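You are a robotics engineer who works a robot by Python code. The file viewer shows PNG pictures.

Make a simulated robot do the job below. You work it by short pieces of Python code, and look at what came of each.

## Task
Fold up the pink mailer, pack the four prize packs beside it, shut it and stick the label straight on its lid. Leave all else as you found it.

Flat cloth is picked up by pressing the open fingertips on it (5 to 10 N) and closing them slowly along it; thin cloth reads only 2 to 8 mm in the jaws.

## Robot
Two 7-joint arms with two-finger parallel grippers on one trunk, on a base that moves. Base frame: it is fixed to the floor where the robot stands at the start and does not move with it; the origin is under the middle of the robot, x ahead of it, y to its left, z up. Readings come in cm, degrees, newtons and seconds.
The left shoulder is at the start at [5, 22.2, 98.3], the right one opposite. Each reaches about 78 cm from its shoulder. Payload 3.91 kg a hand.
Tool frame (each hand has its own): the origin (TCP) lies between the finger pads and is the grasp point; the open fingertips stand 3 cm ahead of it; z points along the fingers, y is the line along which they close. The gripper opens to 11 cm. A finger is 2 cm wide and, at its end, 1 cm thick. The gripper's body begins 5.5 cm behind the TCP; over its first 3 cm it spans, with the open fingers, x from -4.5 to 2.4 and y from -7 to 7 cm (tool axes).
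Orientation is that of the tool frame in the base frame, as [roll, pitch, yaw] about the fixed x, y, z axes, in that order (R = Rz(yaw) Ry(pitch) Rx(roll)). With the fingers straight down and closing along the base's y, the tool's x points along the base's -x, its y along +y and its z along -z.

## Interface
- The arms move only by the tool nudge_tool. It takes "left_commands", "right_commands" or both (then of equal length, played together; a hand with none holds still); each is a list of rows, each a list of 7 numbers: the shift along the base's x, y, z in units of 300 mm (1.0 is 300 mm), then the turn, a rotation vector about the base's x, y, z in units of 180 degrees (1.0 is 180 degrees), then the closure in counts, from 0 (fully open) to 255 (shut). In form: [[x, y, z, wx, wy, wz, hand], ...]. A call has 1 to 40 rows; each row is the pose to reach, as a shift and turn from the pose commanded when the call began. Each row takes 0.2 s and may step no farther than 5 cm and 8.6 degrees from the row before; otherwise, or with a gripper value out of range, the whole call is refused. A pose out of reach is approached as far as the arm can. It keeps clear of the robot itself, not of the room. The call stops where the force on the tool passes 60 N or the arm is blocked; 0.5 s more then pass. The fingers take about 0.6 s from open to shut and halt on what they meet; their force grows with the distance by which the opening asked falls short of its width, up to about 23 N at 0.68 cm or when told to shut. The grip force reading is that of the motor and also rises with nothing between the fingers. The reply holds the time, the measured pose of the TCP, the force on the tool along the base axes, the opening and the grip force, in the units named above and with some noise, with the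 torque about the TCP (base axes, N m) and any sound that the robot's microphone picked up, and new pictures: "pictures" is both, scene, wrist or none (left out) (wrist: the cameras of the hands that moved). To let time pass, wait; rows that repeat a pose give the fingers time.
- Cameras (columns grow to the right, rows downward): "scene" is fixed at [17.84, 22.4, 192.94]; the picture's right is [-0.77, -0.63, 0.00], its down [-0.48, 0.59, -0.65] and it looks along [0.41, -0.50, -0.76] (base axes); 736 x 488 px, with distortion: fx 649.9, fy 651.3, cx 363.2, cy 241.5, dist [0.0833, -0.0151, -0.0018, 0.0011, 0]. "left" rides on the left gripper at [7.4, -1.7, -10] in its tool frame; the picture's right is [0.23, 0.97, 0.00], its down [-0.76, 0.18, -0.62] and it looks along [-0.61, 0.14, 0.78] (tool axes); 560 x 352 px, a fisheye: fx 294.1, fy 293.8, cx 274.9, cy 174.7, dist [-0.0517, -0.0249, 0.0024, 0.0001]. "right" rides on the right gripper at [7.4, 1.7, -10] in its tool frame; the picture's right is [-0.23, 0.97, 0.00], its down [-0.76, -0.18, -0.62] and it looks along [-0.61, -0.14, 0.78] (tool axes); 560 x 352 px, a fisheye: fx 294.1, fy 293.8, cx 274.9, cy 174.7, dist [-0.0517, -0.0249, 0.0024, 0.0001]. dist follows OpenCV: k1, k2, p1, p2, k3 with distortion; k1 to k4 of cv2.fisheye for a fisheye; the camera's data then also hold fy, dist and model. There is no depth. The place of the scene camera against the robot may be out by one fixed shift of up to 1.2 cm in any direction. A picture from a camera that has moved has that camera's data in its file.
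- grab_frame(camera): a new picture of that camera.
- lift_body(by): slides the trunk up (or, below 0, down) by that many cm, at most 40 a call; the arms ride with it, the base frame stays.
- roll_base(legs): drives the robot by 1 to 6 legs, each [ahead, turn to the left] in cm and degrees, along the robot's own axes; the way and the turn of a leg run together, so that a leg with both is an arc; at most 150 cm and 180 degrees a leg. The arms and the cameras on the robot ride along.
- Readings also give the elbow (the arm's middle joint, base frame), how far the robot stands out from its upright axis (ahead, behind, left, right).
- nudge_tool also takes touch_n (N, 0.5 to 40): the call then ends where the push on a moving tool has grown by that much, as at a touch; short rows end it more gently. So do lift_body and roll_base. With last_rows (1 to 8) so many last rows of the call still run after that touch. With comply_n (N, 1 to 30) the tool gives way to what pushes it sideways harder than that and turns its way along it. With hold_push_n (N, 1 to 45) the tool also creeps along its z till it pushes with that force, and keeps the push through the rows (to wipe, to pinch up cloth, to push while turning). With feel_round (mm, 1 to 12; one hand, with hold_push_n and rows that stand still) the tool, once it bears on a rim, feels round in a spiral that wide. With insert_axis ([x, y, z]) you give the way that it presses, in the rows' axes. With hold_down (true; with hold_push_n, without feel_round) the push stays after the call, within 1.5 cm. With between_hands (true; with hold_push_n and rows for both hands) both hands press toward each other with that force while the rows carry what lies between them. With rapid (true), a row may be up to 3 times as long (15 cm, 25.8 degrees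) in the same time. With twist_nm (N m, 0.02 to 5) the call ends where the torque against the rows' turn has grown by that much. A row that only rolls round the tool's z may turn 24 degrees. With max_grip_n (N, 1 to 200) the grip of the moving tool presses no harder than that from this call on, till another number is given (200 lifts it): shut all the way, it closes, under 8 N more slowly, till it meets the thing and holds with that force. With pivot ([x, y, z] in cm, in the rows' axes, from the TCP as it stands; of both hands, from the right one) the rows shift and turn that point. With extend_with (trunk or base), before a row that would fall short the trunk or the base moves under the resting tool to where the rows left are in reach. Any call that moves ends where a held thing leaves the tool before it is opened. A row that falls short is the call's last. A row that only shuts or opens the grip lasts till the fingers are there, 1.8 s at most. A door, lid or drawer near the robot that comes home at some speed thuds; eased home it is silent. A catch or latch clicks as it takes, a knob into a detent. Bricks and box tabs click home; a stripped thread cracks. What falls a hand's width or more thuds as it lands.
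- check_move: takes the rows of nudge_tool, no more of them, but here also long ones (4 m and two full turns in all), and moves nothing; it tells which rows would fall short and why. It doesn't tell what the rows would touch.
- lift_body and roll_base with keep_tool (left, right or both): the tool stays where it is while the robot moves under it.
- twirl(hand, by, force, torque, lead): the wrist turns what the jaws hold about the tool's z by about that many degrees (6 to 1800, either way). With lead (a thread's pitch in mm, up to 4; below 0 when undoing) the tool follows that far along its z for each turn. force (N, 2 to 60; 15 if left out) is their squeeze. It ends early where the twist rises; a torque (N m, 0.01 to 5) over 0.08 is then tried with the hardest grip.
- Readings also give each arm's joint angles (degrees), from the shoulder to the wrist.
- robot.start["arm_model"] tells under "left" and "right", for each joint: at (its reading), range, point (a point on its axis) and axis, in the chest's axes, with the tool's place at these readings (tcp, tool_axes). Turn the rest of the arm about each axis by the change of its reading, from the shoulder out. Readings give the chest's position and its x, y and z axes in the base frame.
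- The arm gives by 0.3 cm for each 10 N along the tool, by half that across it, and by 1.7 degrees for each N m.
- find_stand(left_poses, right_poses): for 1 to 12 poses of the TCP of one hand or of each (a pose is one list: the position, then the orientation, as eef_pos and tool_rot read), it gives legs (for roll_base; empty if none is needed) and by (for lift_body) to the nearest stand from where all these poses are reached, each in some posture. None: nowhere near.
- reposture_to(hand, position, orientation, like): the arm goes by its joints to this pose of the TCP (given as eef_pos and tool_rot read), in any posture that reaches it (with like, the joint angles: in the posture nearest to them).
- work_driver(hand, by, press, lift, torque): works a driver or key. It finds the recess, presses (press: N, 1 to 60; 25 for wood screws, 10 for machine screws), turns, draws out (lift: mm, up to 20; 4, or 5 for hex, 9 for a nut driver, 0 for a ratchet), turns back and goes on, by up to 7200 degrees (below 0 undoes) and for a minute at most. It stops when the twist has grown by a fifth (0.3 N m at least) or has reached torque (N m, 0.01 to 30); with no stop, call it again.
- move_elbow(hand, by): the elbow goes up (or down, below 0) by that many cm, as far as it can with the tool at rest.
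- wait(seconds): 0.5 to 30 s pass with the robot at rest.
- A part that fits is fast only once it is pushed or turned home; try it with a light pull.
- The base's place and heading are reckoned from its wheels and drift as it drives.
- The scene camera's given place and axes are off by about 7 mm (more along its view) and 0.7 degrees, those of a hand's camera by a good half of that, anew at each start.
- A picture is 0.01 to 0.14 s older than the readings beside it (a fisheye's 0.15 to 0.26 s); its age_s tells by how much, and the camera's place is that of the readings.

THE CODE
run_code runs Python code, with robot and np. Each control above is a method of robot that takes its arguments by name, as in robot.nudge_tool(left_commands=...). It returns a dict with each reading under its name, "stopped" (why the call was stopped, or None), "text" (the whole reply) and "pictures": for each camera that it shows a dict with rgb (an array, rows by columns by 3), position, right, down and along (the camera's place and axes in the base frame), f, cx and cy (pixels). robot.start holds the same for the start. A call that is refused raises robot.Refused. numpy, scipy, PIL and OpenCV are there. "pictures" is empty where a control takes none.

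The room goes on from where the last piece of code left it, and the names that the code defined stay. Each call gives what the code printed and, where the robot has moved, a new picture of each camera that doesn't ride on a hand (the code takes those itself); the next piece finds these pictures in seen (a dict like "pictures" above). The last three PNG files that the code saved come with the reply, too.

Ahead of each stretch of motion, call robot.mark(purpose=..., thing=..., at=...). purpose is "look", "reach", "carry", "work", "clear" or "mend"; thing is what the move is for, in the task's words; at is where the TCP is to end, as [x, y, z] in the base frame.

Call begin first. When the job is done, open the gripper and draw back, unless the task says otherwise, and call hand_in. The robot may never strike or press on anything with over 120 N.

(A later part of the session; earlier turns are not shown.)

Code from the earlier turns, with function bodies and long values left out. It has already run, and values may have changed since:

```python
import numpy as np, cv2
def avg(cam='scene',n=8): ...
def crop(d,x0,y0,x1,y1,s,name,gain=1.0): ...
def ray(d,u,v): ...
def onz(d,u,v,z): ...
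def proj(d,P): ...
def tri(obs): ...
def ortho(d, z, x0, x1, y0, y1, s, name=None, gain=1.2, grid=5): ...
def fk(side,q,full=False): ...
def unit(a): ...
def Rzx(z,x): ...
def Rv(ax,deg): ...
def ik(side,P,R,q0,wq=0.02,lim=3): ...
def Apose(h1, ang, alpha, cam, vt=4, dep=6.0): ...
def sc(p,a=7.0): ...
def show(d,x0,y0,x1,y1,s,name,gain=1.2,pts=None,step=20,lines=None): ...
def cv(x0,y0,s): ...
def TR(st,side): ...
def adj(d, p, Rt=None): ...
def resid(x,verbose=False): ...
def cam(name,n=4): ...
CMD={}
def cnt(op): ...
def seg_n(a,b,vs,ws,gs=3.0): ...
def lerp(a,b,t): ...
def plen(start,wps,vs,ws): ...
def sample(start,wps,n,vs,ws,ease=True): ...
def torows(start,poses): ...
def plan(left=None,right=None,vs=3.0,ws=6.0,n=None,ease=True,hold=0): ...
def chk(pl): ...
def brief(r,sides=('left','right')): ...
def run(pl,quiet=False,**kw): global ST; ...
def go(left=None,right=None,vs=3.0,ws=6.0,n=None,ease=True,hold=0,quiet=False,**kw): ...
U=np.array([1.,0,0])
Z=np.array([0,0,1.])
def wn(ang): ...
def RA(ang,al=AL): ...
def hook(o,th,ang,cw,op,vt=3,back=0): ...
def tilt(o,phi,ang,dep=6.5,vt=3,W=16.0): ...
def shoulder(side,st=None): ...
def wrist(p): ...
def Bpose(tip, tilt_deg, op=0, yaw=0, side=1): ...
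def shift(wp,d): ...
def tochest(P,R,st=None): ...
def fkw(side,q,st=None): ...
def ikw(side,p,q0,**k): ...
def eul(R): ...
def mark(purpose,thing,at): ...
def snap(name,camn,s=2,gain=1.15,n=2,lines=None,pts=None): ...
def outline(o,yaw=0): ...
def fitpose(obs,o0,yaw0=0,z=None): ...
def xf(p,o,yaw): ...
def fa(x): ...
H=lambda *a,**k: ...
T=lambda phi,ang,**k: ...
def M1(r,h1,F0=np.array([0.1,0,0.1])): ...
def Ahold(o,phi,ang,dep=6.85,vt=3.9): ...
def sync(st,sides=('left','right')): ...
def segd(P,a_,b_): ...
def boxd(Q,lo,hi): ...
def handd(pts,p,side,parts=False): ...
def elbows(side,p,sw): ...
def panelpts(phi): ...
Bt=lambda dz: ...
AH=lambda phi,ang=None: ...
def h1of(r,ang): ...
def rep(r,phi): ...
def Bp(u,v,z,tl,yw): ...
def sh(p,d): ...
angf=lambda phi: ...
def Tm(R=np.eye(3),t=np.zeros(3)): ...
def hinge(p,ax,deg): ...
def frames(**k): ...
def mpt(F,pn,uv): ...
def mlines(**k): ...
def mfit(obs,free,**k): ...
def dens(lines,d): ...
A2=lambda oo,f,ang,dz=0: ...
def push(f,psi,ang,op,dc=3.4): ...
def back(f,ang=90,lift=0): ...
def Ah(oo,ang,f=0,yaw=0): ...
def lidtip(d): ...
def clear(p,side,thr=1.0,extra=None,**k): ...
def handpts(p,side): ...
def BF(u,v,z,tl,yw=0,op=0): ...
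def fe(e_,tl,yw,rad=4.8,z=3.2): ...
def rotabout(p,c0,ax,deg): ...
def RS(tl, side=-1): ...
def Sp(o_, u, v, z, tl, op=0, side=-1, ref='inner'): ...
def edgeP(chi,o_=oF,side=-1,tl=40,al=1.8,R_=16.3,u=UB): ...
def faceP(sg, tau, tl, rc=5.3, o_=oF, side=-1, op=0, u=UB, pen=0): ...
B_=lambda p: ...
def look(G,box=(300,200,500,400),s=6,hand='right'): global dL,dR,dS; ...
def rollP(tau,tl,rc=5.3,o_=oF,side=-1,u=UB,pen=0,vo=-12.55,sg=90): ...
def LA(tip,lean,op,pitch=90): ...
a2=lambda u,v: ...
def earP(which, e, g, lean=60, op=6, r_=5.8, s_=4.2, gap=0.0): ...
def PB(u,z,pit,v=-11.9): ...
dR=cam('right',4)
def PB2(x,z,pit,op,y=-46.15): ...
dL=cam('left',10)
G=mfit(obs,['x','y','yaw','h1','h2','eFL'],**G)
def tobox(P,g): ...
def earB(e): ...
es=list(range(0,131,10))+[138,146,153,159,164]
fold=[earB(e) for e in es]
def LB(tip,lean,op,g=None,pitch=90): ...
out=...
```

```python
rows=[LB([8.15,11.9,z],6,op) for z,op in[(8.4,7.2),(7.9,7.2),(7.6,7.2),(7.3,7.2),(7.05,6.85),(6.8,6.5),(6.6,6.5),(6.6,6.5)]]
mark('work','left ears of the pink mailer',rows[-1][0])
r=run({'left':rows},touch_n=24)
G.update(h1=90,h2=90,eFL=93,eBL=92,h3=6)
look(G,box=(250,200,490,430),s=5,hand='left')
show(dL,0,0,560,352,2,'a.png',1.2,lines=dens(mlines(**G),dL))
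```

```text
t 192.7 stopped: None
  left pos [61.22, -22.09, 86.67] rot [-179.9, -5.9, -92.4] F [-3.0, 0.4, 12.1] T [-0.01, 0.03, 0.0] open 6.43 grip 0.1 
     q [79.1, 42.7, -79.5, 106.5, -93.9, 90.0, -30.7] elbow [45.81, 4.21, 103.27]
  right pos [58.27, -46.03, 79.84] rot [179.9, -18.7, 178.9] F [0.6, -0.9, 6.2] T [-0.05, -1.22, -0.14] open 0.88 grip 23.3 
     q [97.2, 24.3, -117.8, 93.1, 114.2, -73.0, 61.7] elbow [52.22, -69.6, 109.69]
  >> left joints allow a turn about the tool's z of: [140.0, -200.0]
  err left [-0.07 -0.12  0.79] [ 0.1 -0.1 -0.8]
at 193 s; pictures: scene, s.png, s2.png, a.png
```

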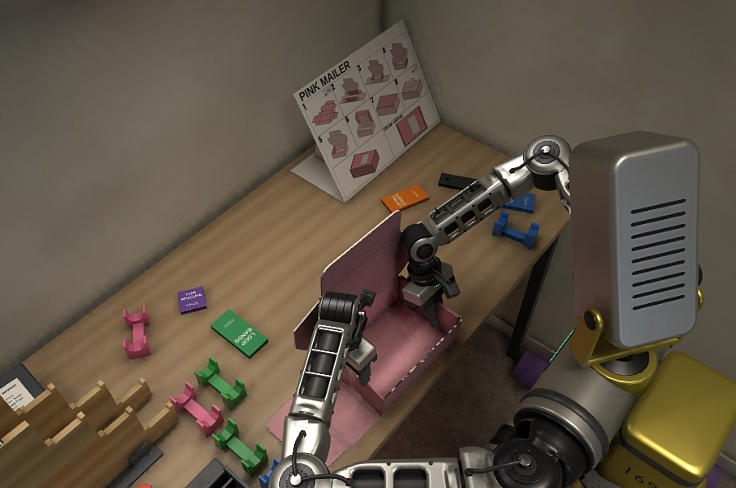

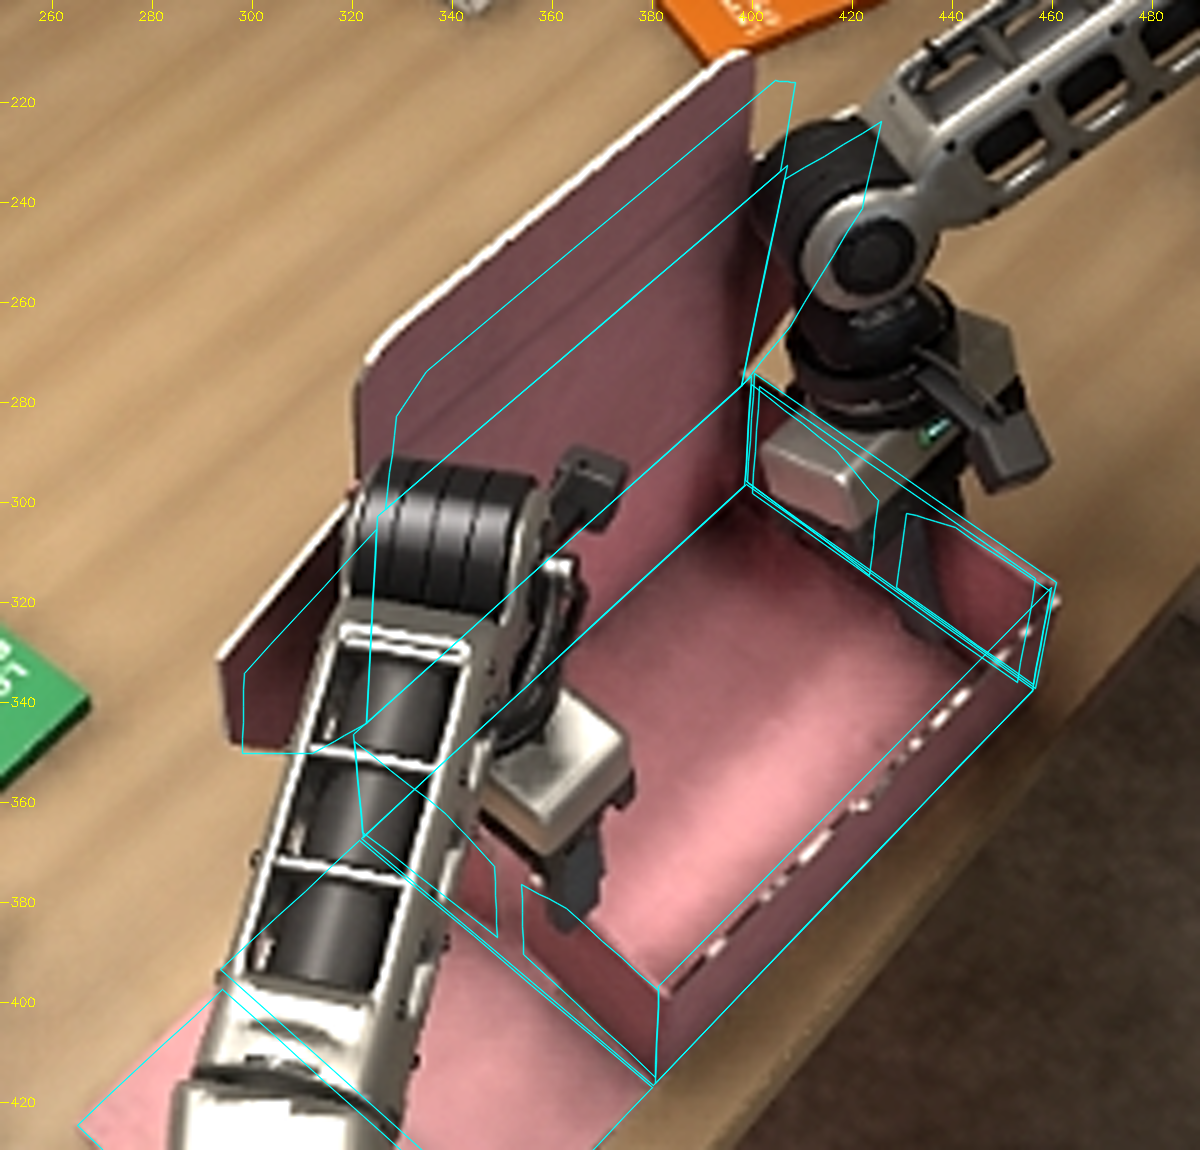

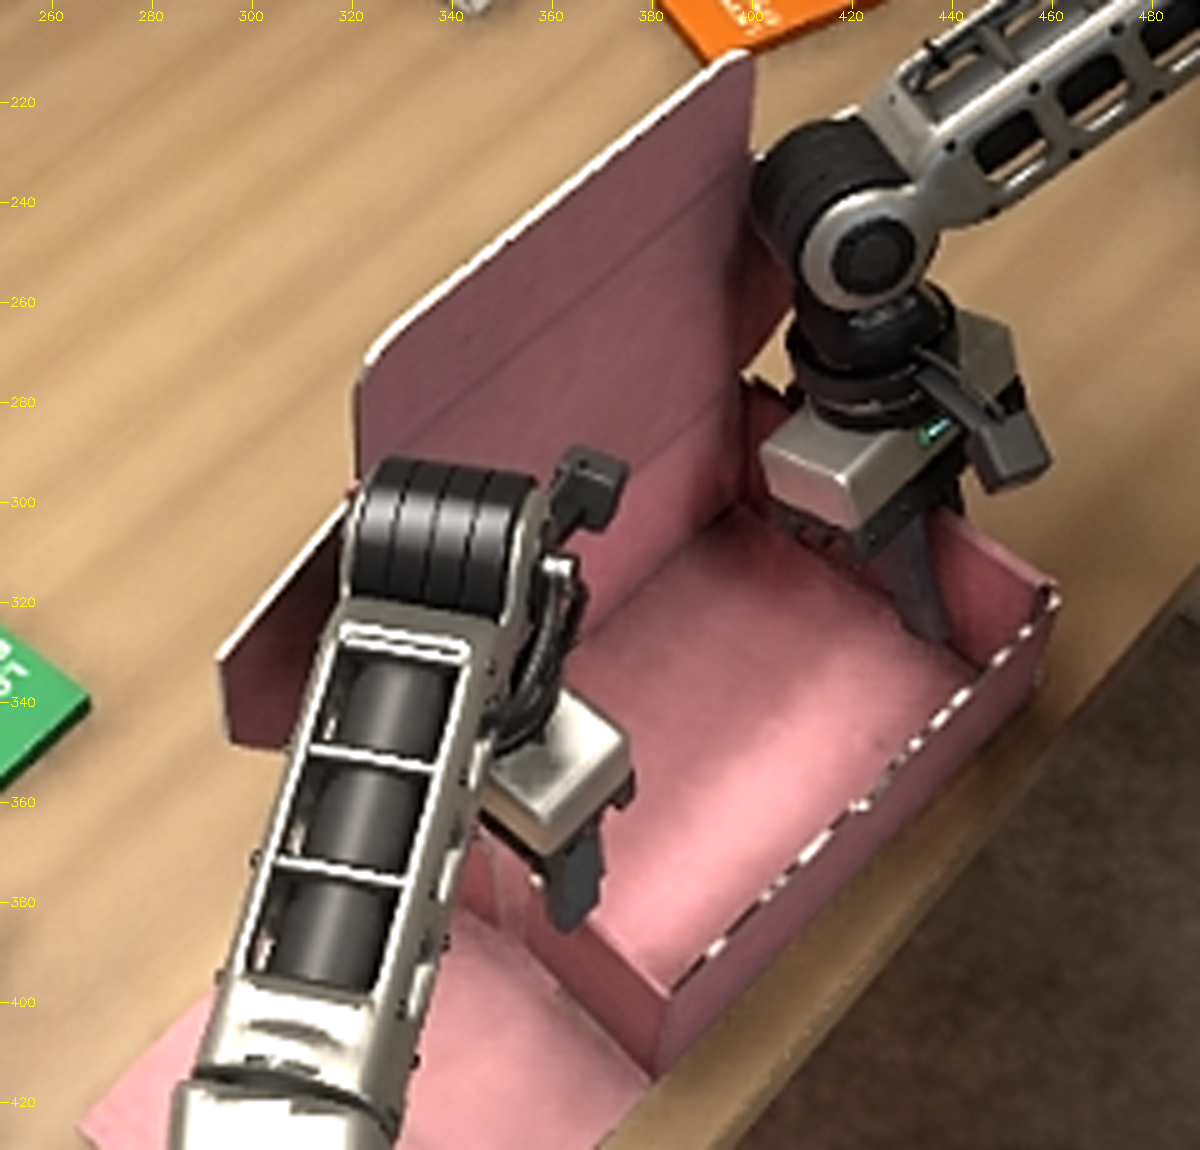

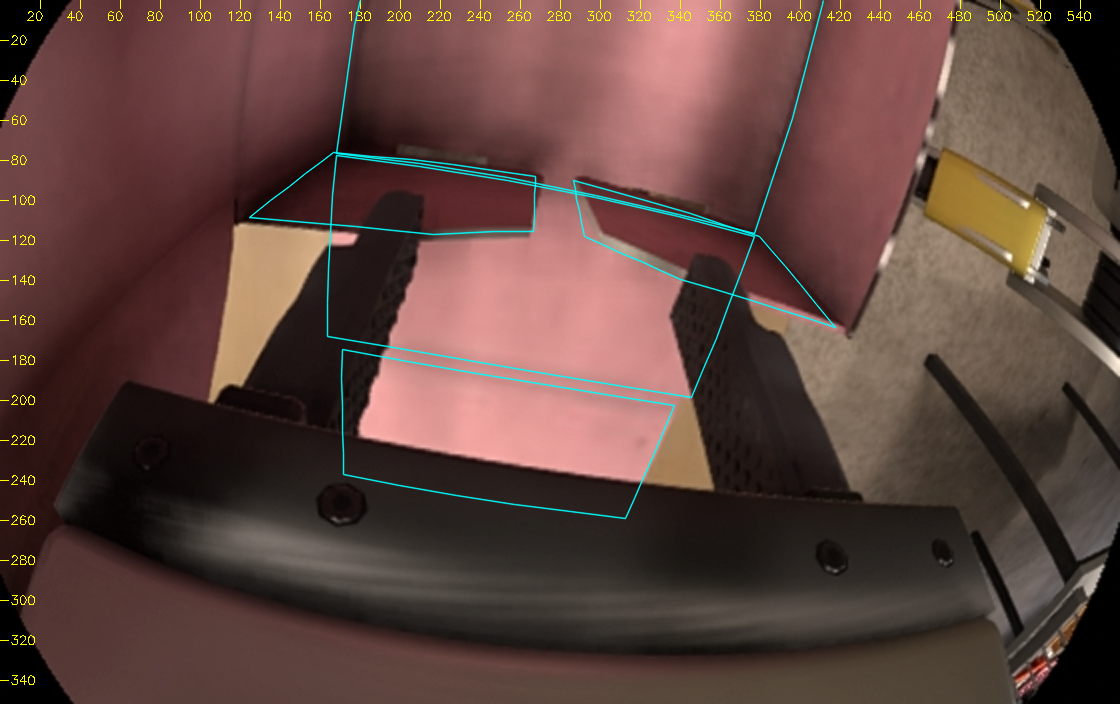

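```python
Lr=[LB([8.15,11.9,z],6,op) for z,op in[(6.45,6.1),(6.25,5.75),(6.1,5.75),(6.1,5.75)]]
Rr=[CMD['right']]*3+[PB2(56.8,z,pt,op,-46.12) for z,pt,op in[(.4,21.3,.7),(.15,21.8,.7),(-.1,22.3,.7),(-.3,22.7,.7),(-.3,22.7,.7),(-.3,22.7,.7)]]
Lr+=[Lr[-1]]*(len(Rr)-len(Lr))
mark('work','top of the right wall of the pink mailer',Rr[-1][0])
r=run({'left':Lr,'right':Rr},touch_n=30)
look(G,box=(250,200,490,430),s=5,hand='left')
show(dL,0,0,560,352,2,'s.png',1.2,lines=dens(mlines(**G),dL))
show(dR,200,0,340,160,7,'a.png',1.7)
```

```text
t 194.8 stopped: None
  left pos [61.34, -22.22, 86.37] rot [-179.8, -6.0, -92.4] F [-0.6, -0.2, 18.9] T [0.04, -0.09, 0.05] open 5.57 grip 0.1 
     q [78.7, 42.5, -79.7, 106.2, -94.3, 89.5, -30.8] elbow [46.02, 4.19, 102.84]
  right pos [58.23, -45.99, 80.01] rot [179.8, -19.6, 179.1] F [-3.1, -3.4, 25.3] T [-0.15, -1.51, -0.08] open 0.95 grip 8.7 
     q [96.5, 24.1, -117.3, 92.0, 114.8, -74.0, 60.6] elbow [52.22, -69.42, 109.59]
  >> left joints allow a turn about the tool's z of: [140.0, -200.0]
  >> right joints allow a turn about the tool's z of: [130.0, -230.0]
  >> heard: click, click
  err left [ 0.05 -0.25  0.99] [-0.  -0.2 -0.8]
  err right [0.27 0.15 1.24] [ 0.1 -3.1  0. ]
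at 195 s; pictures: scene, s2.png, s.png, a.png
```

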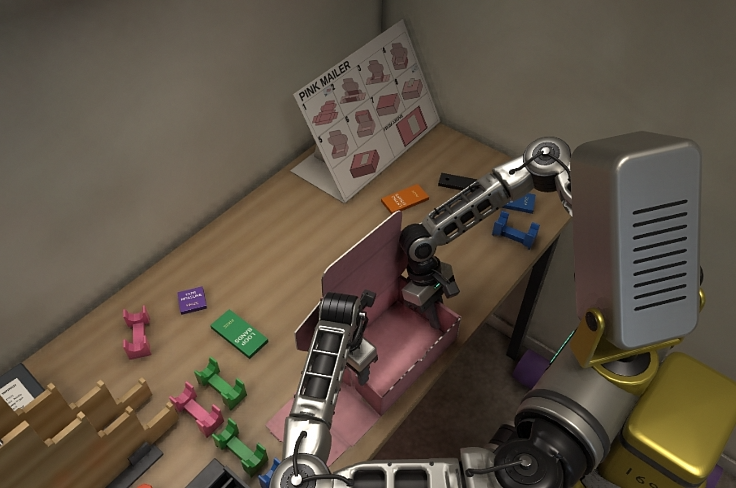

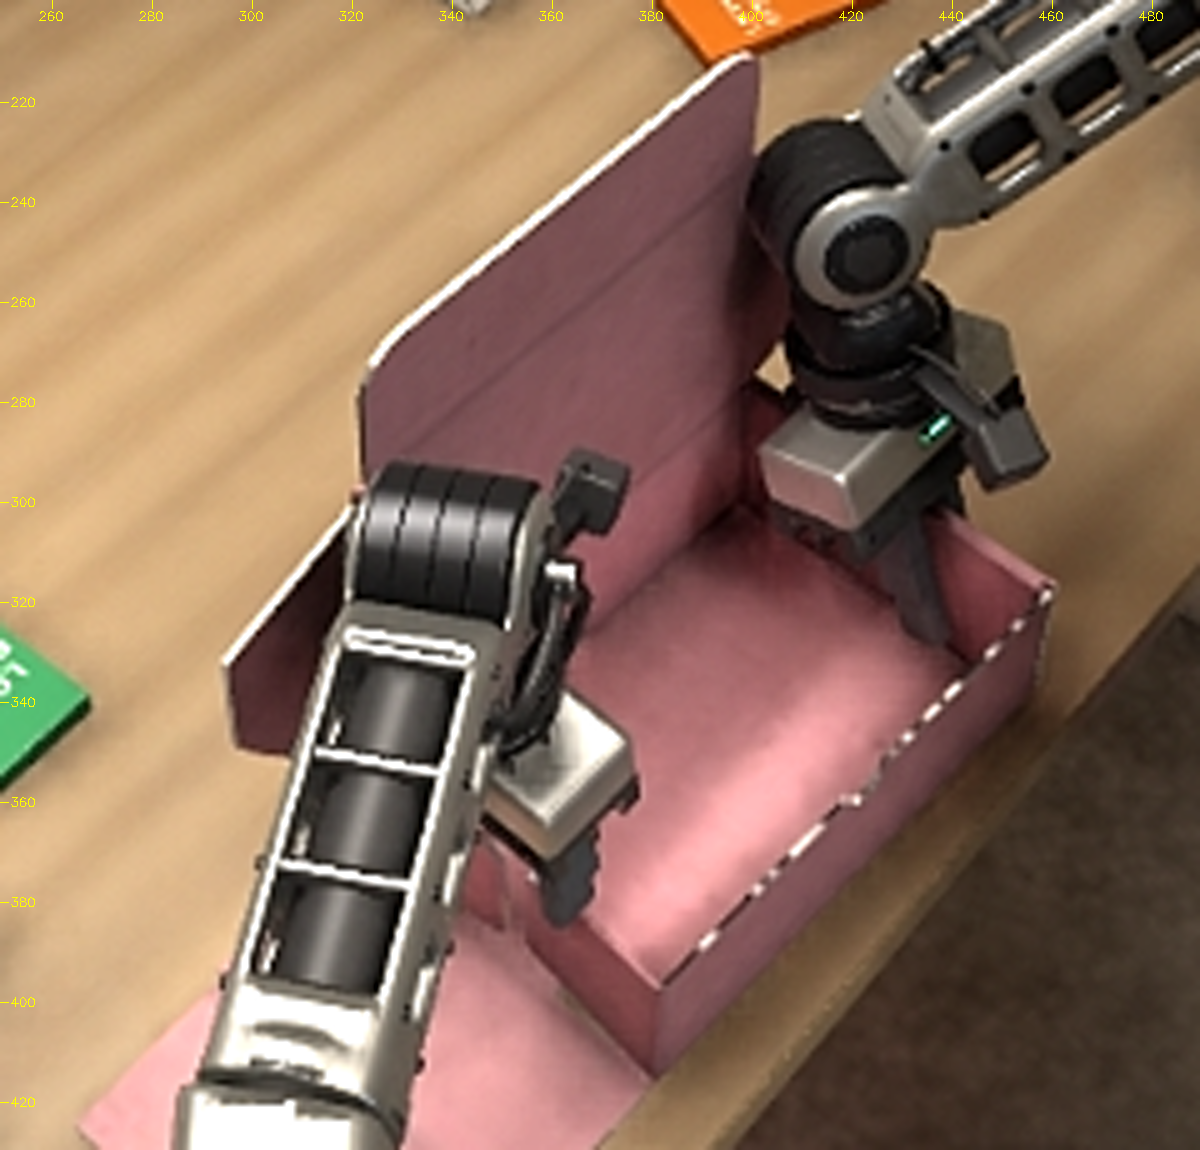

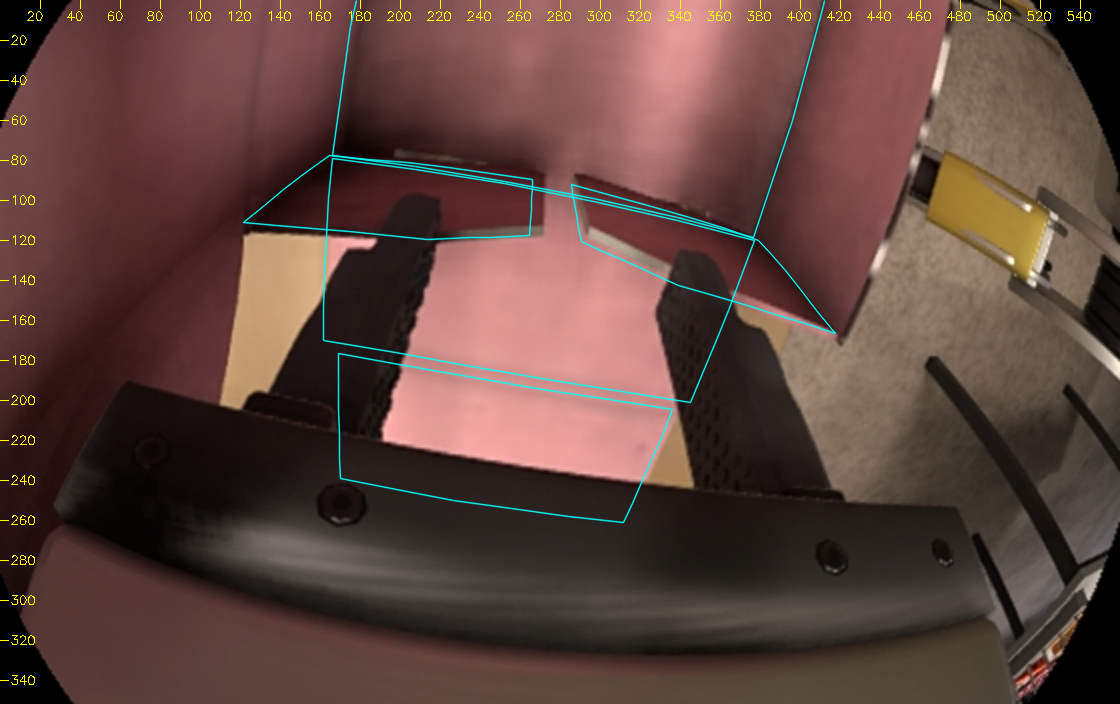

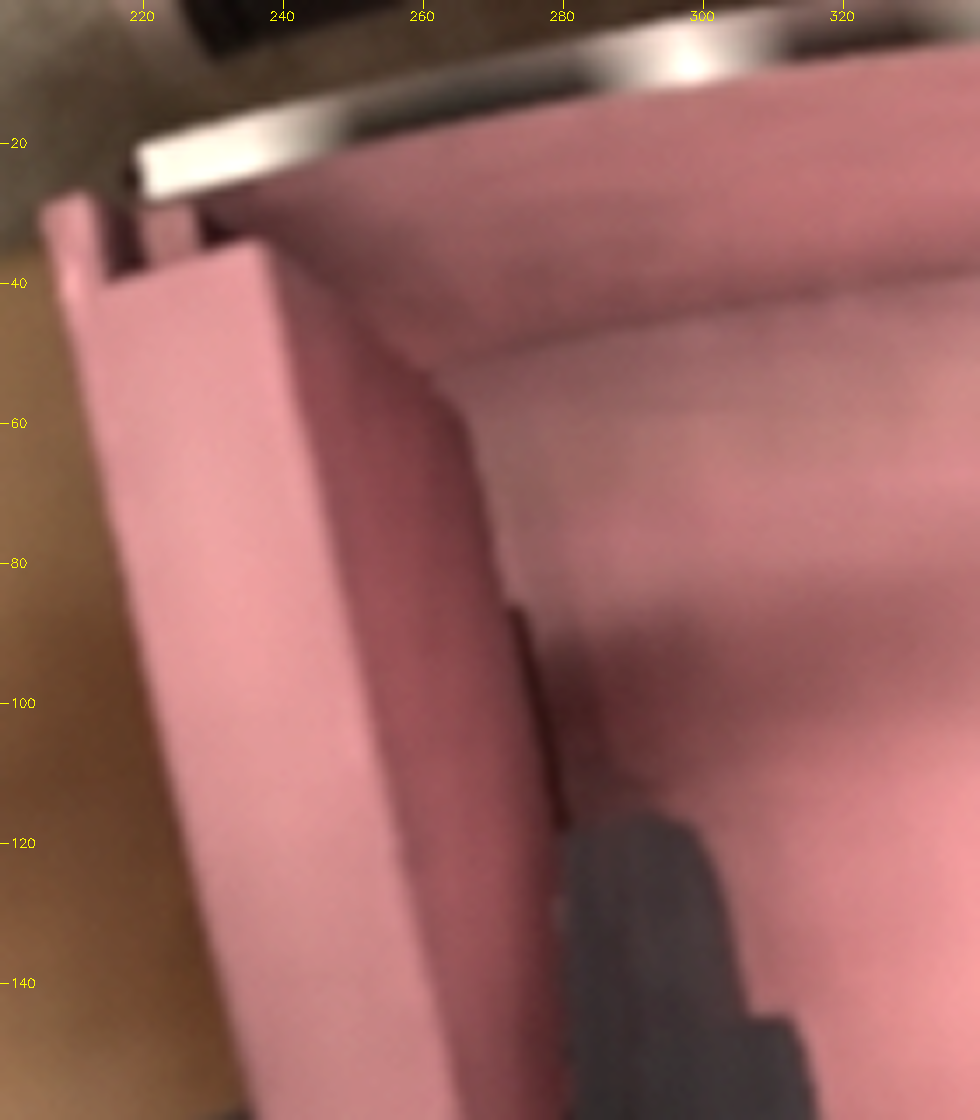

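```python
import linecache
ks=[k for k in linecache.cache if 'edgeP' in ''.join(linecache.cache[k][2])] 
print(ks)
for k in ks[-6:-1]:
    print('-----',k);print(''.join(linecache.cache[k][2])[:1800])
dS=cam('scene',6)
im=ortho(dS,78.0,45,115,-30,30,14,'s.png',1.4,grid=5)
```

```text
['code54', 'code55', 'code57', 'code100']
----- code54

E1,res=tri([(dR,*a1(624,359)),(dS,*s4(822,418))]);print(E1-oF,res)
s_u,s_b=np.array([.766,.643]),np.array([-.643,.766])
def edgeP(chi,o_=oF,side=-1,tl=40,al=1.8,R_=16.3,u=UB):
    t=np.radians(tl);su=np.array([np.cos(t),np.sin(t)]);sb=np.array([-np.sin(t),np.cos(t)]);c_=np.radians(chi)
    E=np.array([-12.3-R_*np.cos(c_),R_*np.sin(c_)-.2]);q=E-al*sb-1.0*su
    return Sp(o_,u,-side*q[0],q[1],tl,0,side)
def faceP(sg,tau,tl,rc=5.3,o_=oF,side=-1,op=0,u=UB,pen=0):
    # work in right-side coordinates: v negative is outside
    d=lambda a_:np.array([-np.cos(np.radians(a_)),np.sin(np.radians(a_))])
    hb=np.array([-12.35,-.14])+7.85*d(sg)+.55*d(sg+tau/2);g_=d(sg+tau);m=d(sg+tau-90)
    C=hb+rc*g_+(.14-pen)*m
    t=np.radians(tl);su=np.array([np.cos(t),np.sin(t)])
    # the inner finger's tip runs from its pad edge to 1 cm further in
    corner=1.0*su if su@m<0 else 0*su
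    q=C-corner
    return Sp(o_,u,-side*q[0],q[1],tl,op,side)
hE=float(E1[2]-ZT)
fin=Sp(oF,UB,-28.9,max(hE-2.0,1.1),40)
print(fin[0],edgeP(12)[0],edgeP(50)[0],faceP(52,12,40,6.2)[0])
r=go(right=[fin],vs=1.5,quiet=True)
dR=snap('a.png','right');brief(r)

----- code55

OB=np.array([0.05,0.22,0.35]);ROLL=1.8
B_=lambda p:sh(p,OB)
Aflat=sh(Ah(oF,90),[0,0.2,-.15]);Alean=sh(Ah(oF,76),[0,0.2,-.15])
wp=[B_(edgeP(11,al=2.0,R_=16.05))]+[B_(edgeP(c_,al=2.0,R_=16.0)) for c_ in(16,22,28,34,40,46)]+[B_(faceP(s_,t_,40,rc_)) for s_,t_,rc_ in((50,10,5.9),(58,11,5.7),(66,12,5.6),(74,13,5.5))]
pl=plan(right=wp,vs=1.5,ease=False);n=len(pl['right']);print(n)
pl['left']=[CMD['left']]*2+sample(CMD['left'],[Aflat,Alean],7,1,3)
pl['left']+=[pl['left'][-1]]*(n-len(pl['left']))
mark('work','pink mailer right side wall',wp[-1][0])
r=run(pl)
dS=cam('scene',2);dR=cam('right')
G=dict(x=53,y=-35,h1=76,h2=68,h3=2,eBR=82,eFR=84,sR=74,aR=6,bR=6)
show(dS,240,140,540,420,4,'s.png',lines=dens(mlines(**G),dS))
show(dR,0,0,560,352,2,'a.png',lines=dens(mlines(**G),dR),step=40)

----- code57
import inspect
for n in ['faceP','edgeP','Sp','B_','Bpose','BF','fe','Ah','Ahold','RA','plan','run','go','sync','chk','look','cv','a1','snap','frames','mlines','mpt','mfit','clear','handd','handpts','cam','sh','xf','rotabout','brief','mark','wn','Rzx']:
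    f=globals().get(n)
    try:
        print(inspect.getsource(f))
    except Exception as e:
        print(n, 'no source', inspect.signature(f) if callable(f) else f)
at 195 s; pictures: s.png
```

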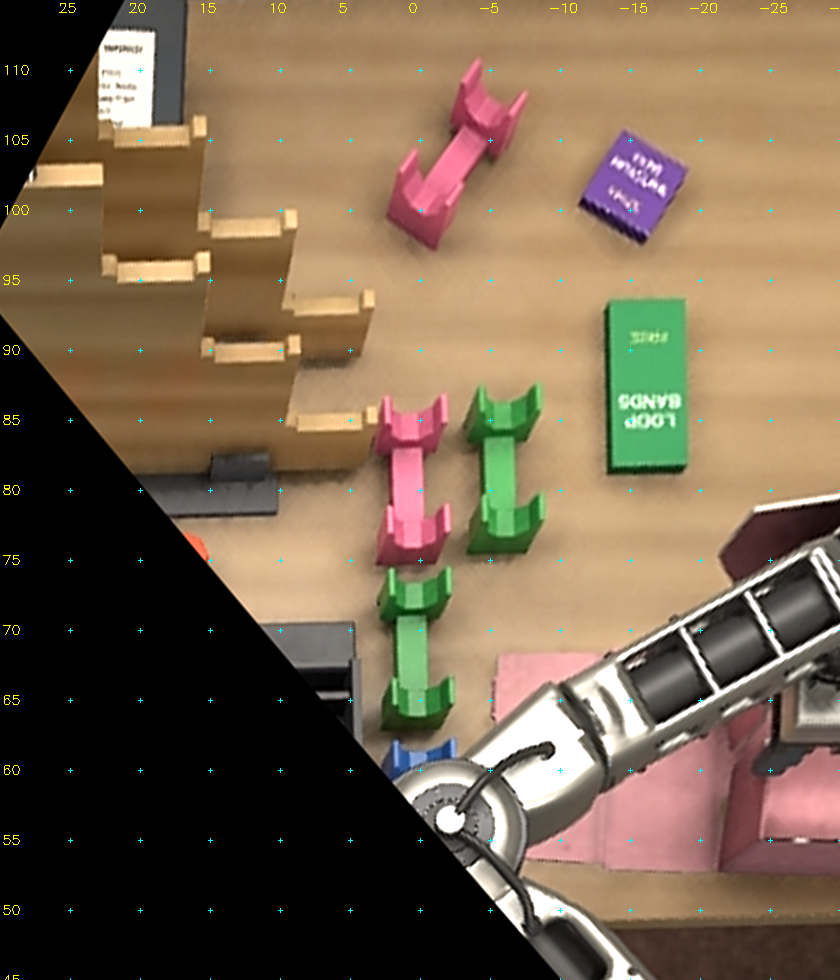

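```python
G.update(x=52.8,y=-34.0,yaw=-1.6,h1=87.5,h2=87.5,h3=5,eFL=93,eBL=92,aR=90,bR=90,sR=90,eBR=90,eFR=90)
oF=np.array([52.8,-34.0,76.3]);YW=-1.6
uB=Rv(Z,YW)@U;cB=oF+Rv(Z,YW)@np.array([8,-12.6,-.28])
def rolled(g,rho):
    o=cB+Rv(uB,rho)@(oF-cB);return {**g,'x':o[0],'y':o[1],'z':o[2],'roll':rho}
Bh=PB2(56.9,.45,21,0,-46.15)
Broll=lambda rho:rotabout(Bh,cB,uB,rho)
Y_=lambda p:xf(p,oF,YW)
def SL(v,z,tl,op=0,u=7.9): return Y_(Sp(oF,u,v,z,tl,op,+1))
def edgeL(chi,rho=0,tl=38,al=2.0,R_=16.0):
    c_=np.radians(chi);E=np.array([12.3+R_*np.cos(c_)+12.6,R_*np.sin(c_)-.2+.28]);r_=np.radians(rho)
    E=np.array([[np.cos(r_),-np.sin(r_)],[np.sin(r_),np.cos(r_)]])@E-[12.6,.28]
    t=np.radians(tl);su=np.array([-np.cos(t),np.sin(t)]);sb=np.array([np.sin(t),np.cos(t)]);q=E-al*sb-su
    return SL(q[0],q[1],tl)
HOLD=np.array([[x,y,z] for x in np.arange(50,88,1.) for y in np.arange(-2.8,3,1.) for z in(78.5,80.3)]+[[x,y,z] for x in np.arange(75,88,1.) for y in np.arange(-9,-3,1.) for z in(78.5,80.3)]+[[x,y,81.5] for x in np.arange(50,71,1.) for y in np.arange(4,25,1.)])
e0=edgeL(0,12);print(tobox(e0[0]+3*e0[1][:,2],G))
appr=[LB([8.1,13,9.8],8,4),SL(22,12.5,22,1,8),SL(30,10.5,35),SL(30.2,6.2,38),SL(28.5,4.9,38)]
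pl=plan(left=appr,vs=2.6);n=len(pl['left'])
pl['right']=[Bh]*4+sample(Bh,[Broll(12)],8,1,2);pl['right']+=[pl['right'][-1]]*(n-12);print(n)
for i,p in enumerate(pl['left']):
    rho=np.clip((i-3)/8,0,1)*12
    print(i,tobox(p[0],G).round(1),clear(p,'left',1.2,extra={'hold':HOLD},**rolled(G,rho)))
chk(pl);
```

```text
[ 7.9        26.94629174  6.11015698]
23
0 [ 8.1 12.8 10.7] ['f1-eFL:0.3', 'f-1-eBL:0.4']
1 [ 8.1 13.3 12.3] []
2 [ 8.1 13.8 12.9] []
3 [ 8.1 14.3 13. ] []
4 [ 8.1 14.9 13.1] []
5 [ 8.1 15.5 13.2] []
6 [ 8.1 16.2 13.4] []
7 [ 8.1 17.  13.6] []
8 [ 8.1 17.8 13.8] []
9 [ 8.  18.6 14. ] []
10 [ 8.  19.5 14.2] []
11 [ 8.  20.4 14.4] []
12 [ 8.  21.2 14.6] []
13 [ 8.  22.1 14.8] []
14 [ 8.  22.9 14.9] []
15 [ 8.  23.9 15. ] []
16 [ 8.  26.5 14.3] []
17 [ 7.9 28.9 13.7] []
18 [ 7.9 31.  13.1] []
19 [ 7.9 31.8 11.6] []
20 [ 7.9 32.   9.8] []
21 [ 7.9 31.7  8.3] []
22 [ 7.9 30.3  7.3] []
every row is in reach
at 195 s; pictures: scene
```

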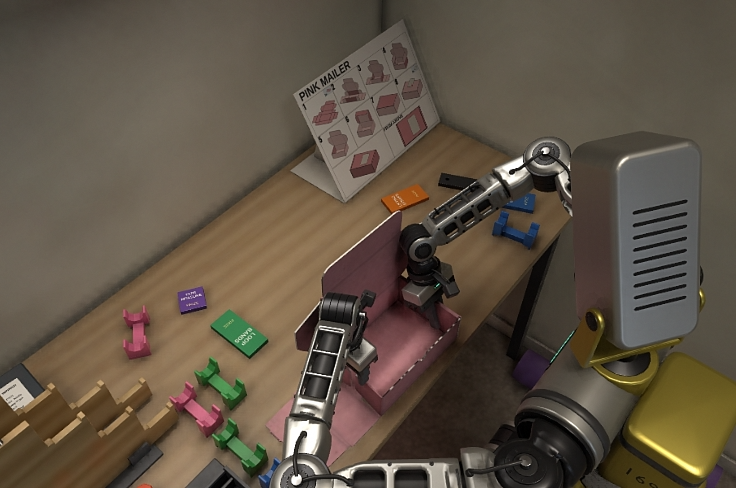

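```python
appr=[LB([8.15,11.9,8.6],6,5.5),LB([8.1,14,10.5],9,4),SL(23,12.5,22,1,8),SL(30,10.5,35),SL(30.5,8,38)]
pl=plan(left=appr,vs=2.6);n=len(pl['left'])
pl['right']=[Bh]*6+sample(Bh,[Broll(12)],8,1,2);pl['right']+=[pl['right'][-1]]*(n-14)
mark('reach','left side wall of the pink mailer',SL(28.5,4.9,38)[0])
r=run(pl)
look(rolled(G,12),box=(240,200,490,470),s=4,hand='left')
show(dL,0,0,560,352,2,'a.png',1.2,lines=dens(mlines(**rolled(G,12)),dL))
```

```text
t 199.6 stopped: None
  left pos [61.61, -2.09, 86.8] rot [-142.4, 0.6, 177.8] F [-0.1, -1.6, -0.1] T [0.01, -0.02, 0.0] open 0.0 grip 16.6 
     q [51.0, 68.7, -48.1, 84.7, -66.4, 88.0, -172.5] elbow [33.29, 12.39, 100.39]
  right pos [58.11, -46.7, 79.84] rot [167.5, -19.5, -176.5] F [0.4, -0.9, 7.2] T [-0.07, -0.63, -0.12] open 0.92 grip 22.9 
     q [94.3, 32.8, -114.3, 95.9, 116.2, -68.3, 52.5] elbow [50.75, -73.46, 108.13]
  >> left joints allow a turn about the tool's z of: [0.0, -350.0]
  >> right joints allow a turn about the tool's z of: [140.0, -230.0]
  err left [ 0.01 -0.2   0.14] [ 0.4 -0.6 -0.6]
  err right [0.16 0.22 0.25] [-0.2 -0.9  0.1]
at 200 s; pictures: scene, s.png, s2.png, a.png
```

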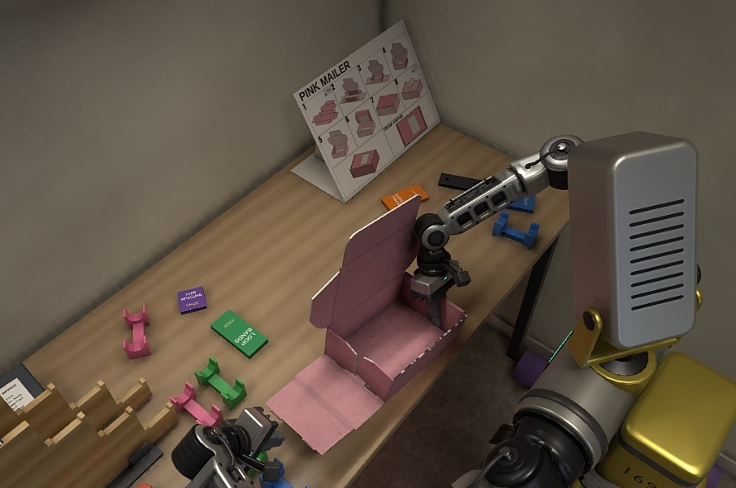

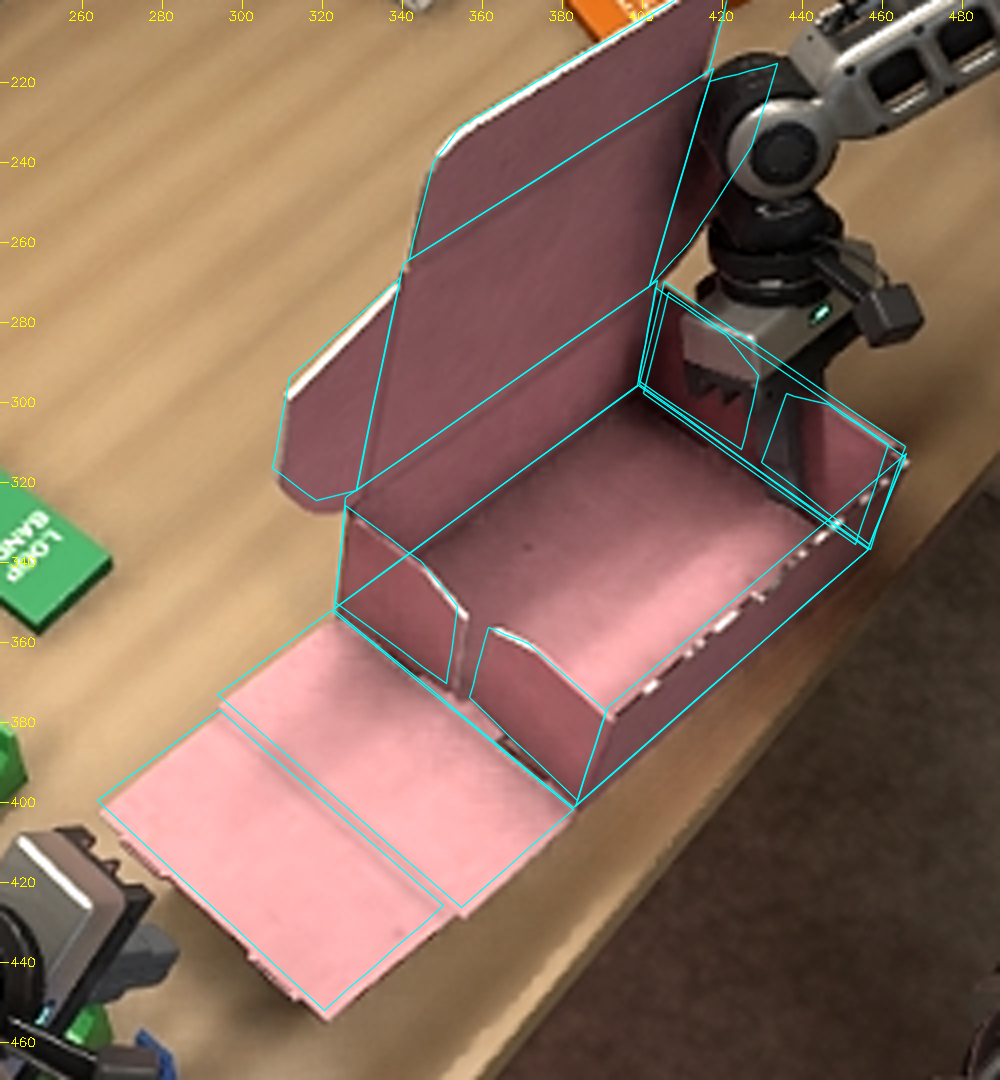

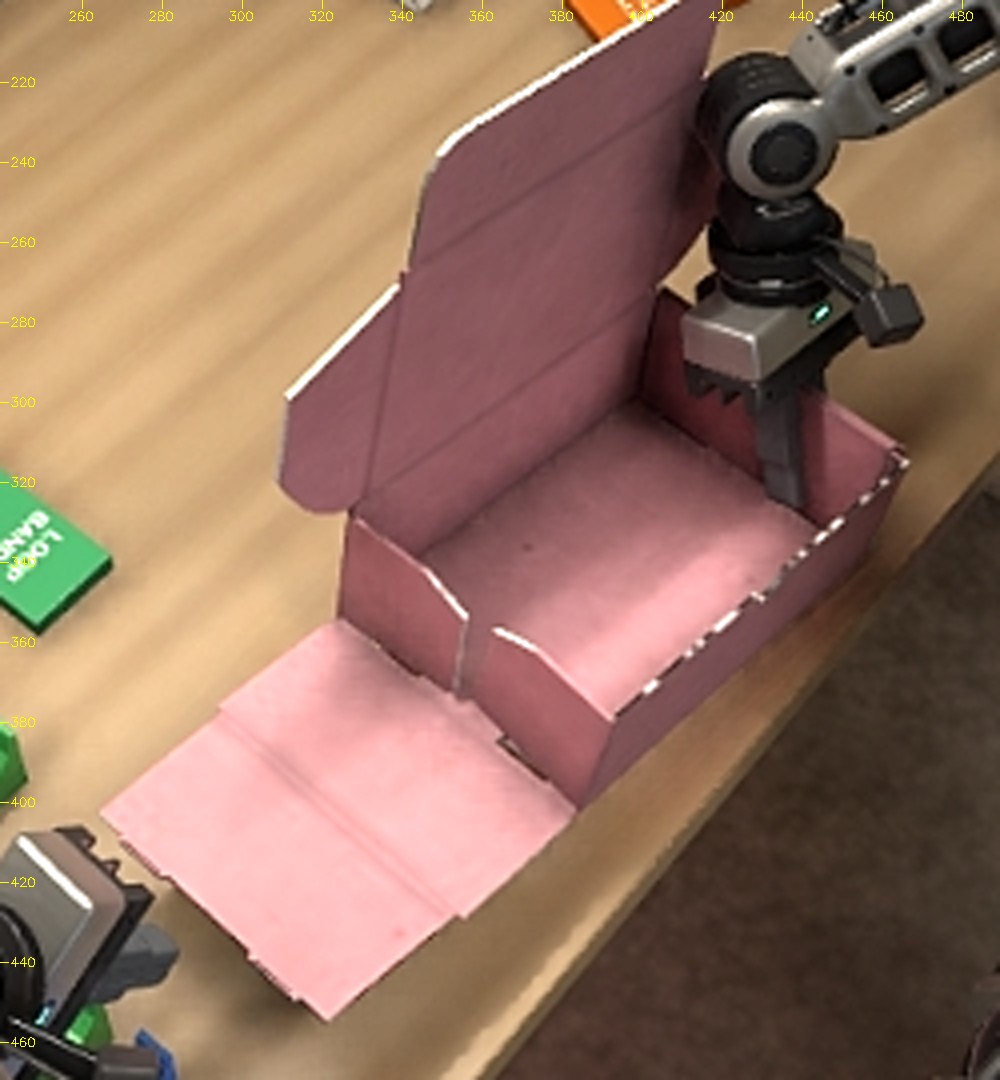

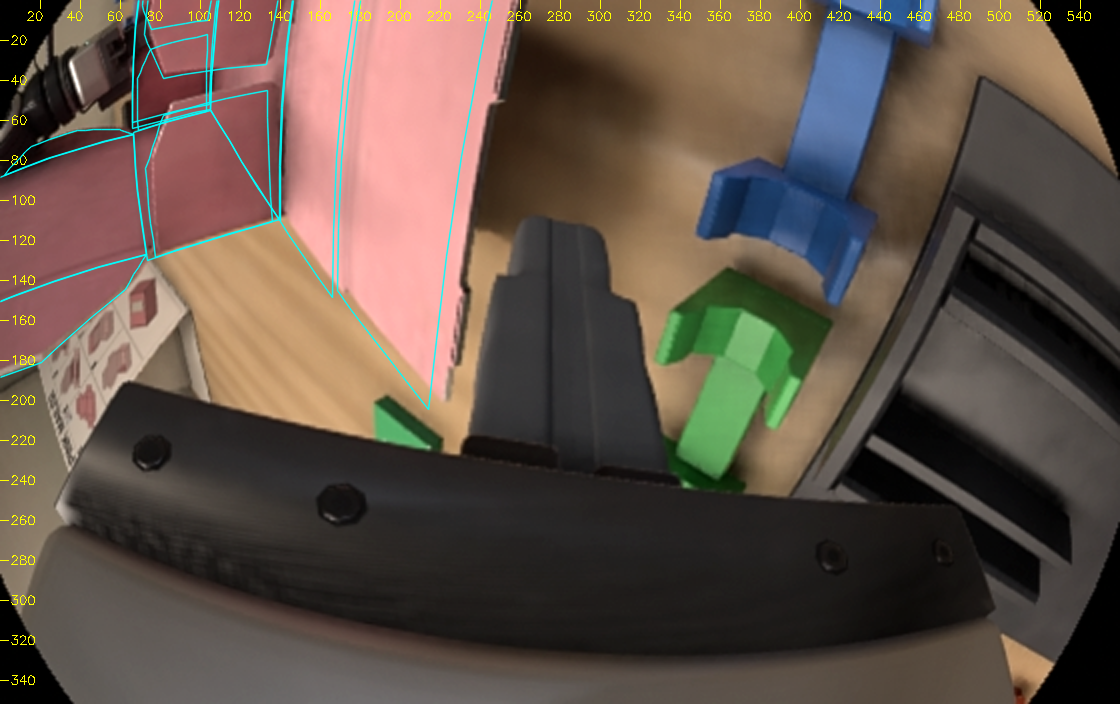

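```python
c=cv(240,200,4)
E1,res=tri([(dL,*a2(446,400)),(dS,*c(100,812))]);print(tobox(E1,G),res, tobox(mpt(frames(**rolled(G,12)),'inL',(15.4,28.35)),G))
def FL(sg,tau,tl,rc=5.3,op=0,u=7.9): return Y_(faceP(sg,tau,tl,rc,oF,+1,op,u))
OA=np.array([0,.3,-.05]);A_=lambda p:sh(p,OA)
under=[SL(30.0,6.2,37),SL(28.4,4.7,37),SL(27.3,4.9,37)]
seq=[(1,12),(6,10),(12,8),(18,5.5),(24,3),(30,1),(35,0),(40,0),(46,0)]
Lr=sample(CMD['left'],[A_(p) for p in under],5,1.5,6,False)+[A_(edgeL(c_,r_,37)) for c_,r_ in seq]+[A_(FL(s_,t_,37,rc_)) for s_,t_,rc_ in((50,10,5.9),(54,10,5.8),(58,11,5.7),(62,11,5.6),(66,12,5.6),(70,12,5.5),(74,13,5.5))]
Rr=[CMD['right']]*5+[Broll(r_) for c_,r_ in seq];Rr+=[Rr[-1]]*(len(Lr)-len(Rr))
for p in Lr: print(tobox(p[0]+3*p[1][:,2],G).round(1),end=' ')
print(clear(Lr[3],'left',2.5,extra={'hold':HOLD},**rolled(G,12)))
chk({'left':Lr,'right':Rr});
```

```text
[15.14600366 27.57365179  7.91      ] [0.04, 0.04] [15.4        27.39692898  8.50786507]
[ 7.9 30.4  7. ] [ 7.9 30.1  6. ] [ 7.9 29.4  5.3] [ 7.9 28.6  4.7] [ 7.9 27.6  4.9] [ 7.9 27.2  6.3] [ 7.9 27.2  6.3] [ 7.9 27.   6.5] [ 7.9 26.7  6.3] [ 7.9 26.4  6.1] [ 7.9 25.9  6.2] [ 7.9 25.3  6.7] [ 7.9 24.5  7.8] [ 7.9 23.3  9.1] [ 7.9 21.9 10.7] [ 7.9 21.  11.2] [ 7.9 20.  11.6] [ 7.9 19.1 12. ] [ 7.9 18.1 12.4] [ 7.9 17.2 12.5] [ 7.9 16.1 12.8] ['f-1-inL:1.7', 'f1-hold:1.5']
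every row is in reach
at 200 s; pictures: scene
```

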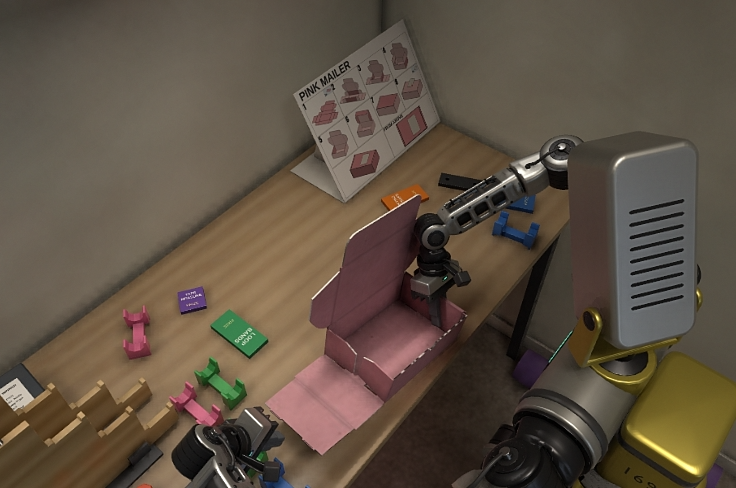

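```python
under=[SL(29.9,6.6,37),SL(28.5,5.4,37),SL(27.3,5.4,37)]
Lr=sample(CMD['left'],[A_(p) for p in under],5,1.5,6,False)+Lr[5:]
mark('work','left side wall of the pink mailer',Lr[-1][0])
r=run({'left':Lr,'right':Rr})
G.update(sL=74,aL=6,bL=7)
look(G,box=(240,200,490,470),s=4,hand='left')
show(dL,0,0,560,352,2,'a.png',1.2,lines=dens(mlines(**G),dL))
```

```text
t 204.4 stopped: None
  left pos [61.02, -16.24, 91.78] rot [-143.3, 0.6, 178.0] F [0.4, 0.8, -0.3] T [0.06, 0.01, 0.04] open 0.0 grip 16.3 
     q [58.0, 58.7, -48.5, 104.1, -73.3, 84.2, -143.2] elbow [37.98, 10.08, 99.19]
  right pos [58.19, -46.09, 79.95] rot [-179.9, -19.8, 179.1] F [-0.8, -1.6, 8.1] T [0.09, -0.68, -0.09] open 0.92 grip 23.2 
     q [97.3, 24.2, -117.5, 92.7, 115.1, -74.0, 61.0] elbow [52.19, -69.46, 109.59]
  >> left joints allow a turn about the tool's z of: [30.0, -320.0]
  >> right joints allow a turn about the tool's z of: [130.0, -230.0]
  err left [-0.17  0.05  0.3 ] [ 0.3 -0.6 -0.4]
  err right [0.22 0.08 0.4 ] [-0.1 -1.2  0.1]
at 204 s; pictures: scene, s.png, s2.png, a.png
```

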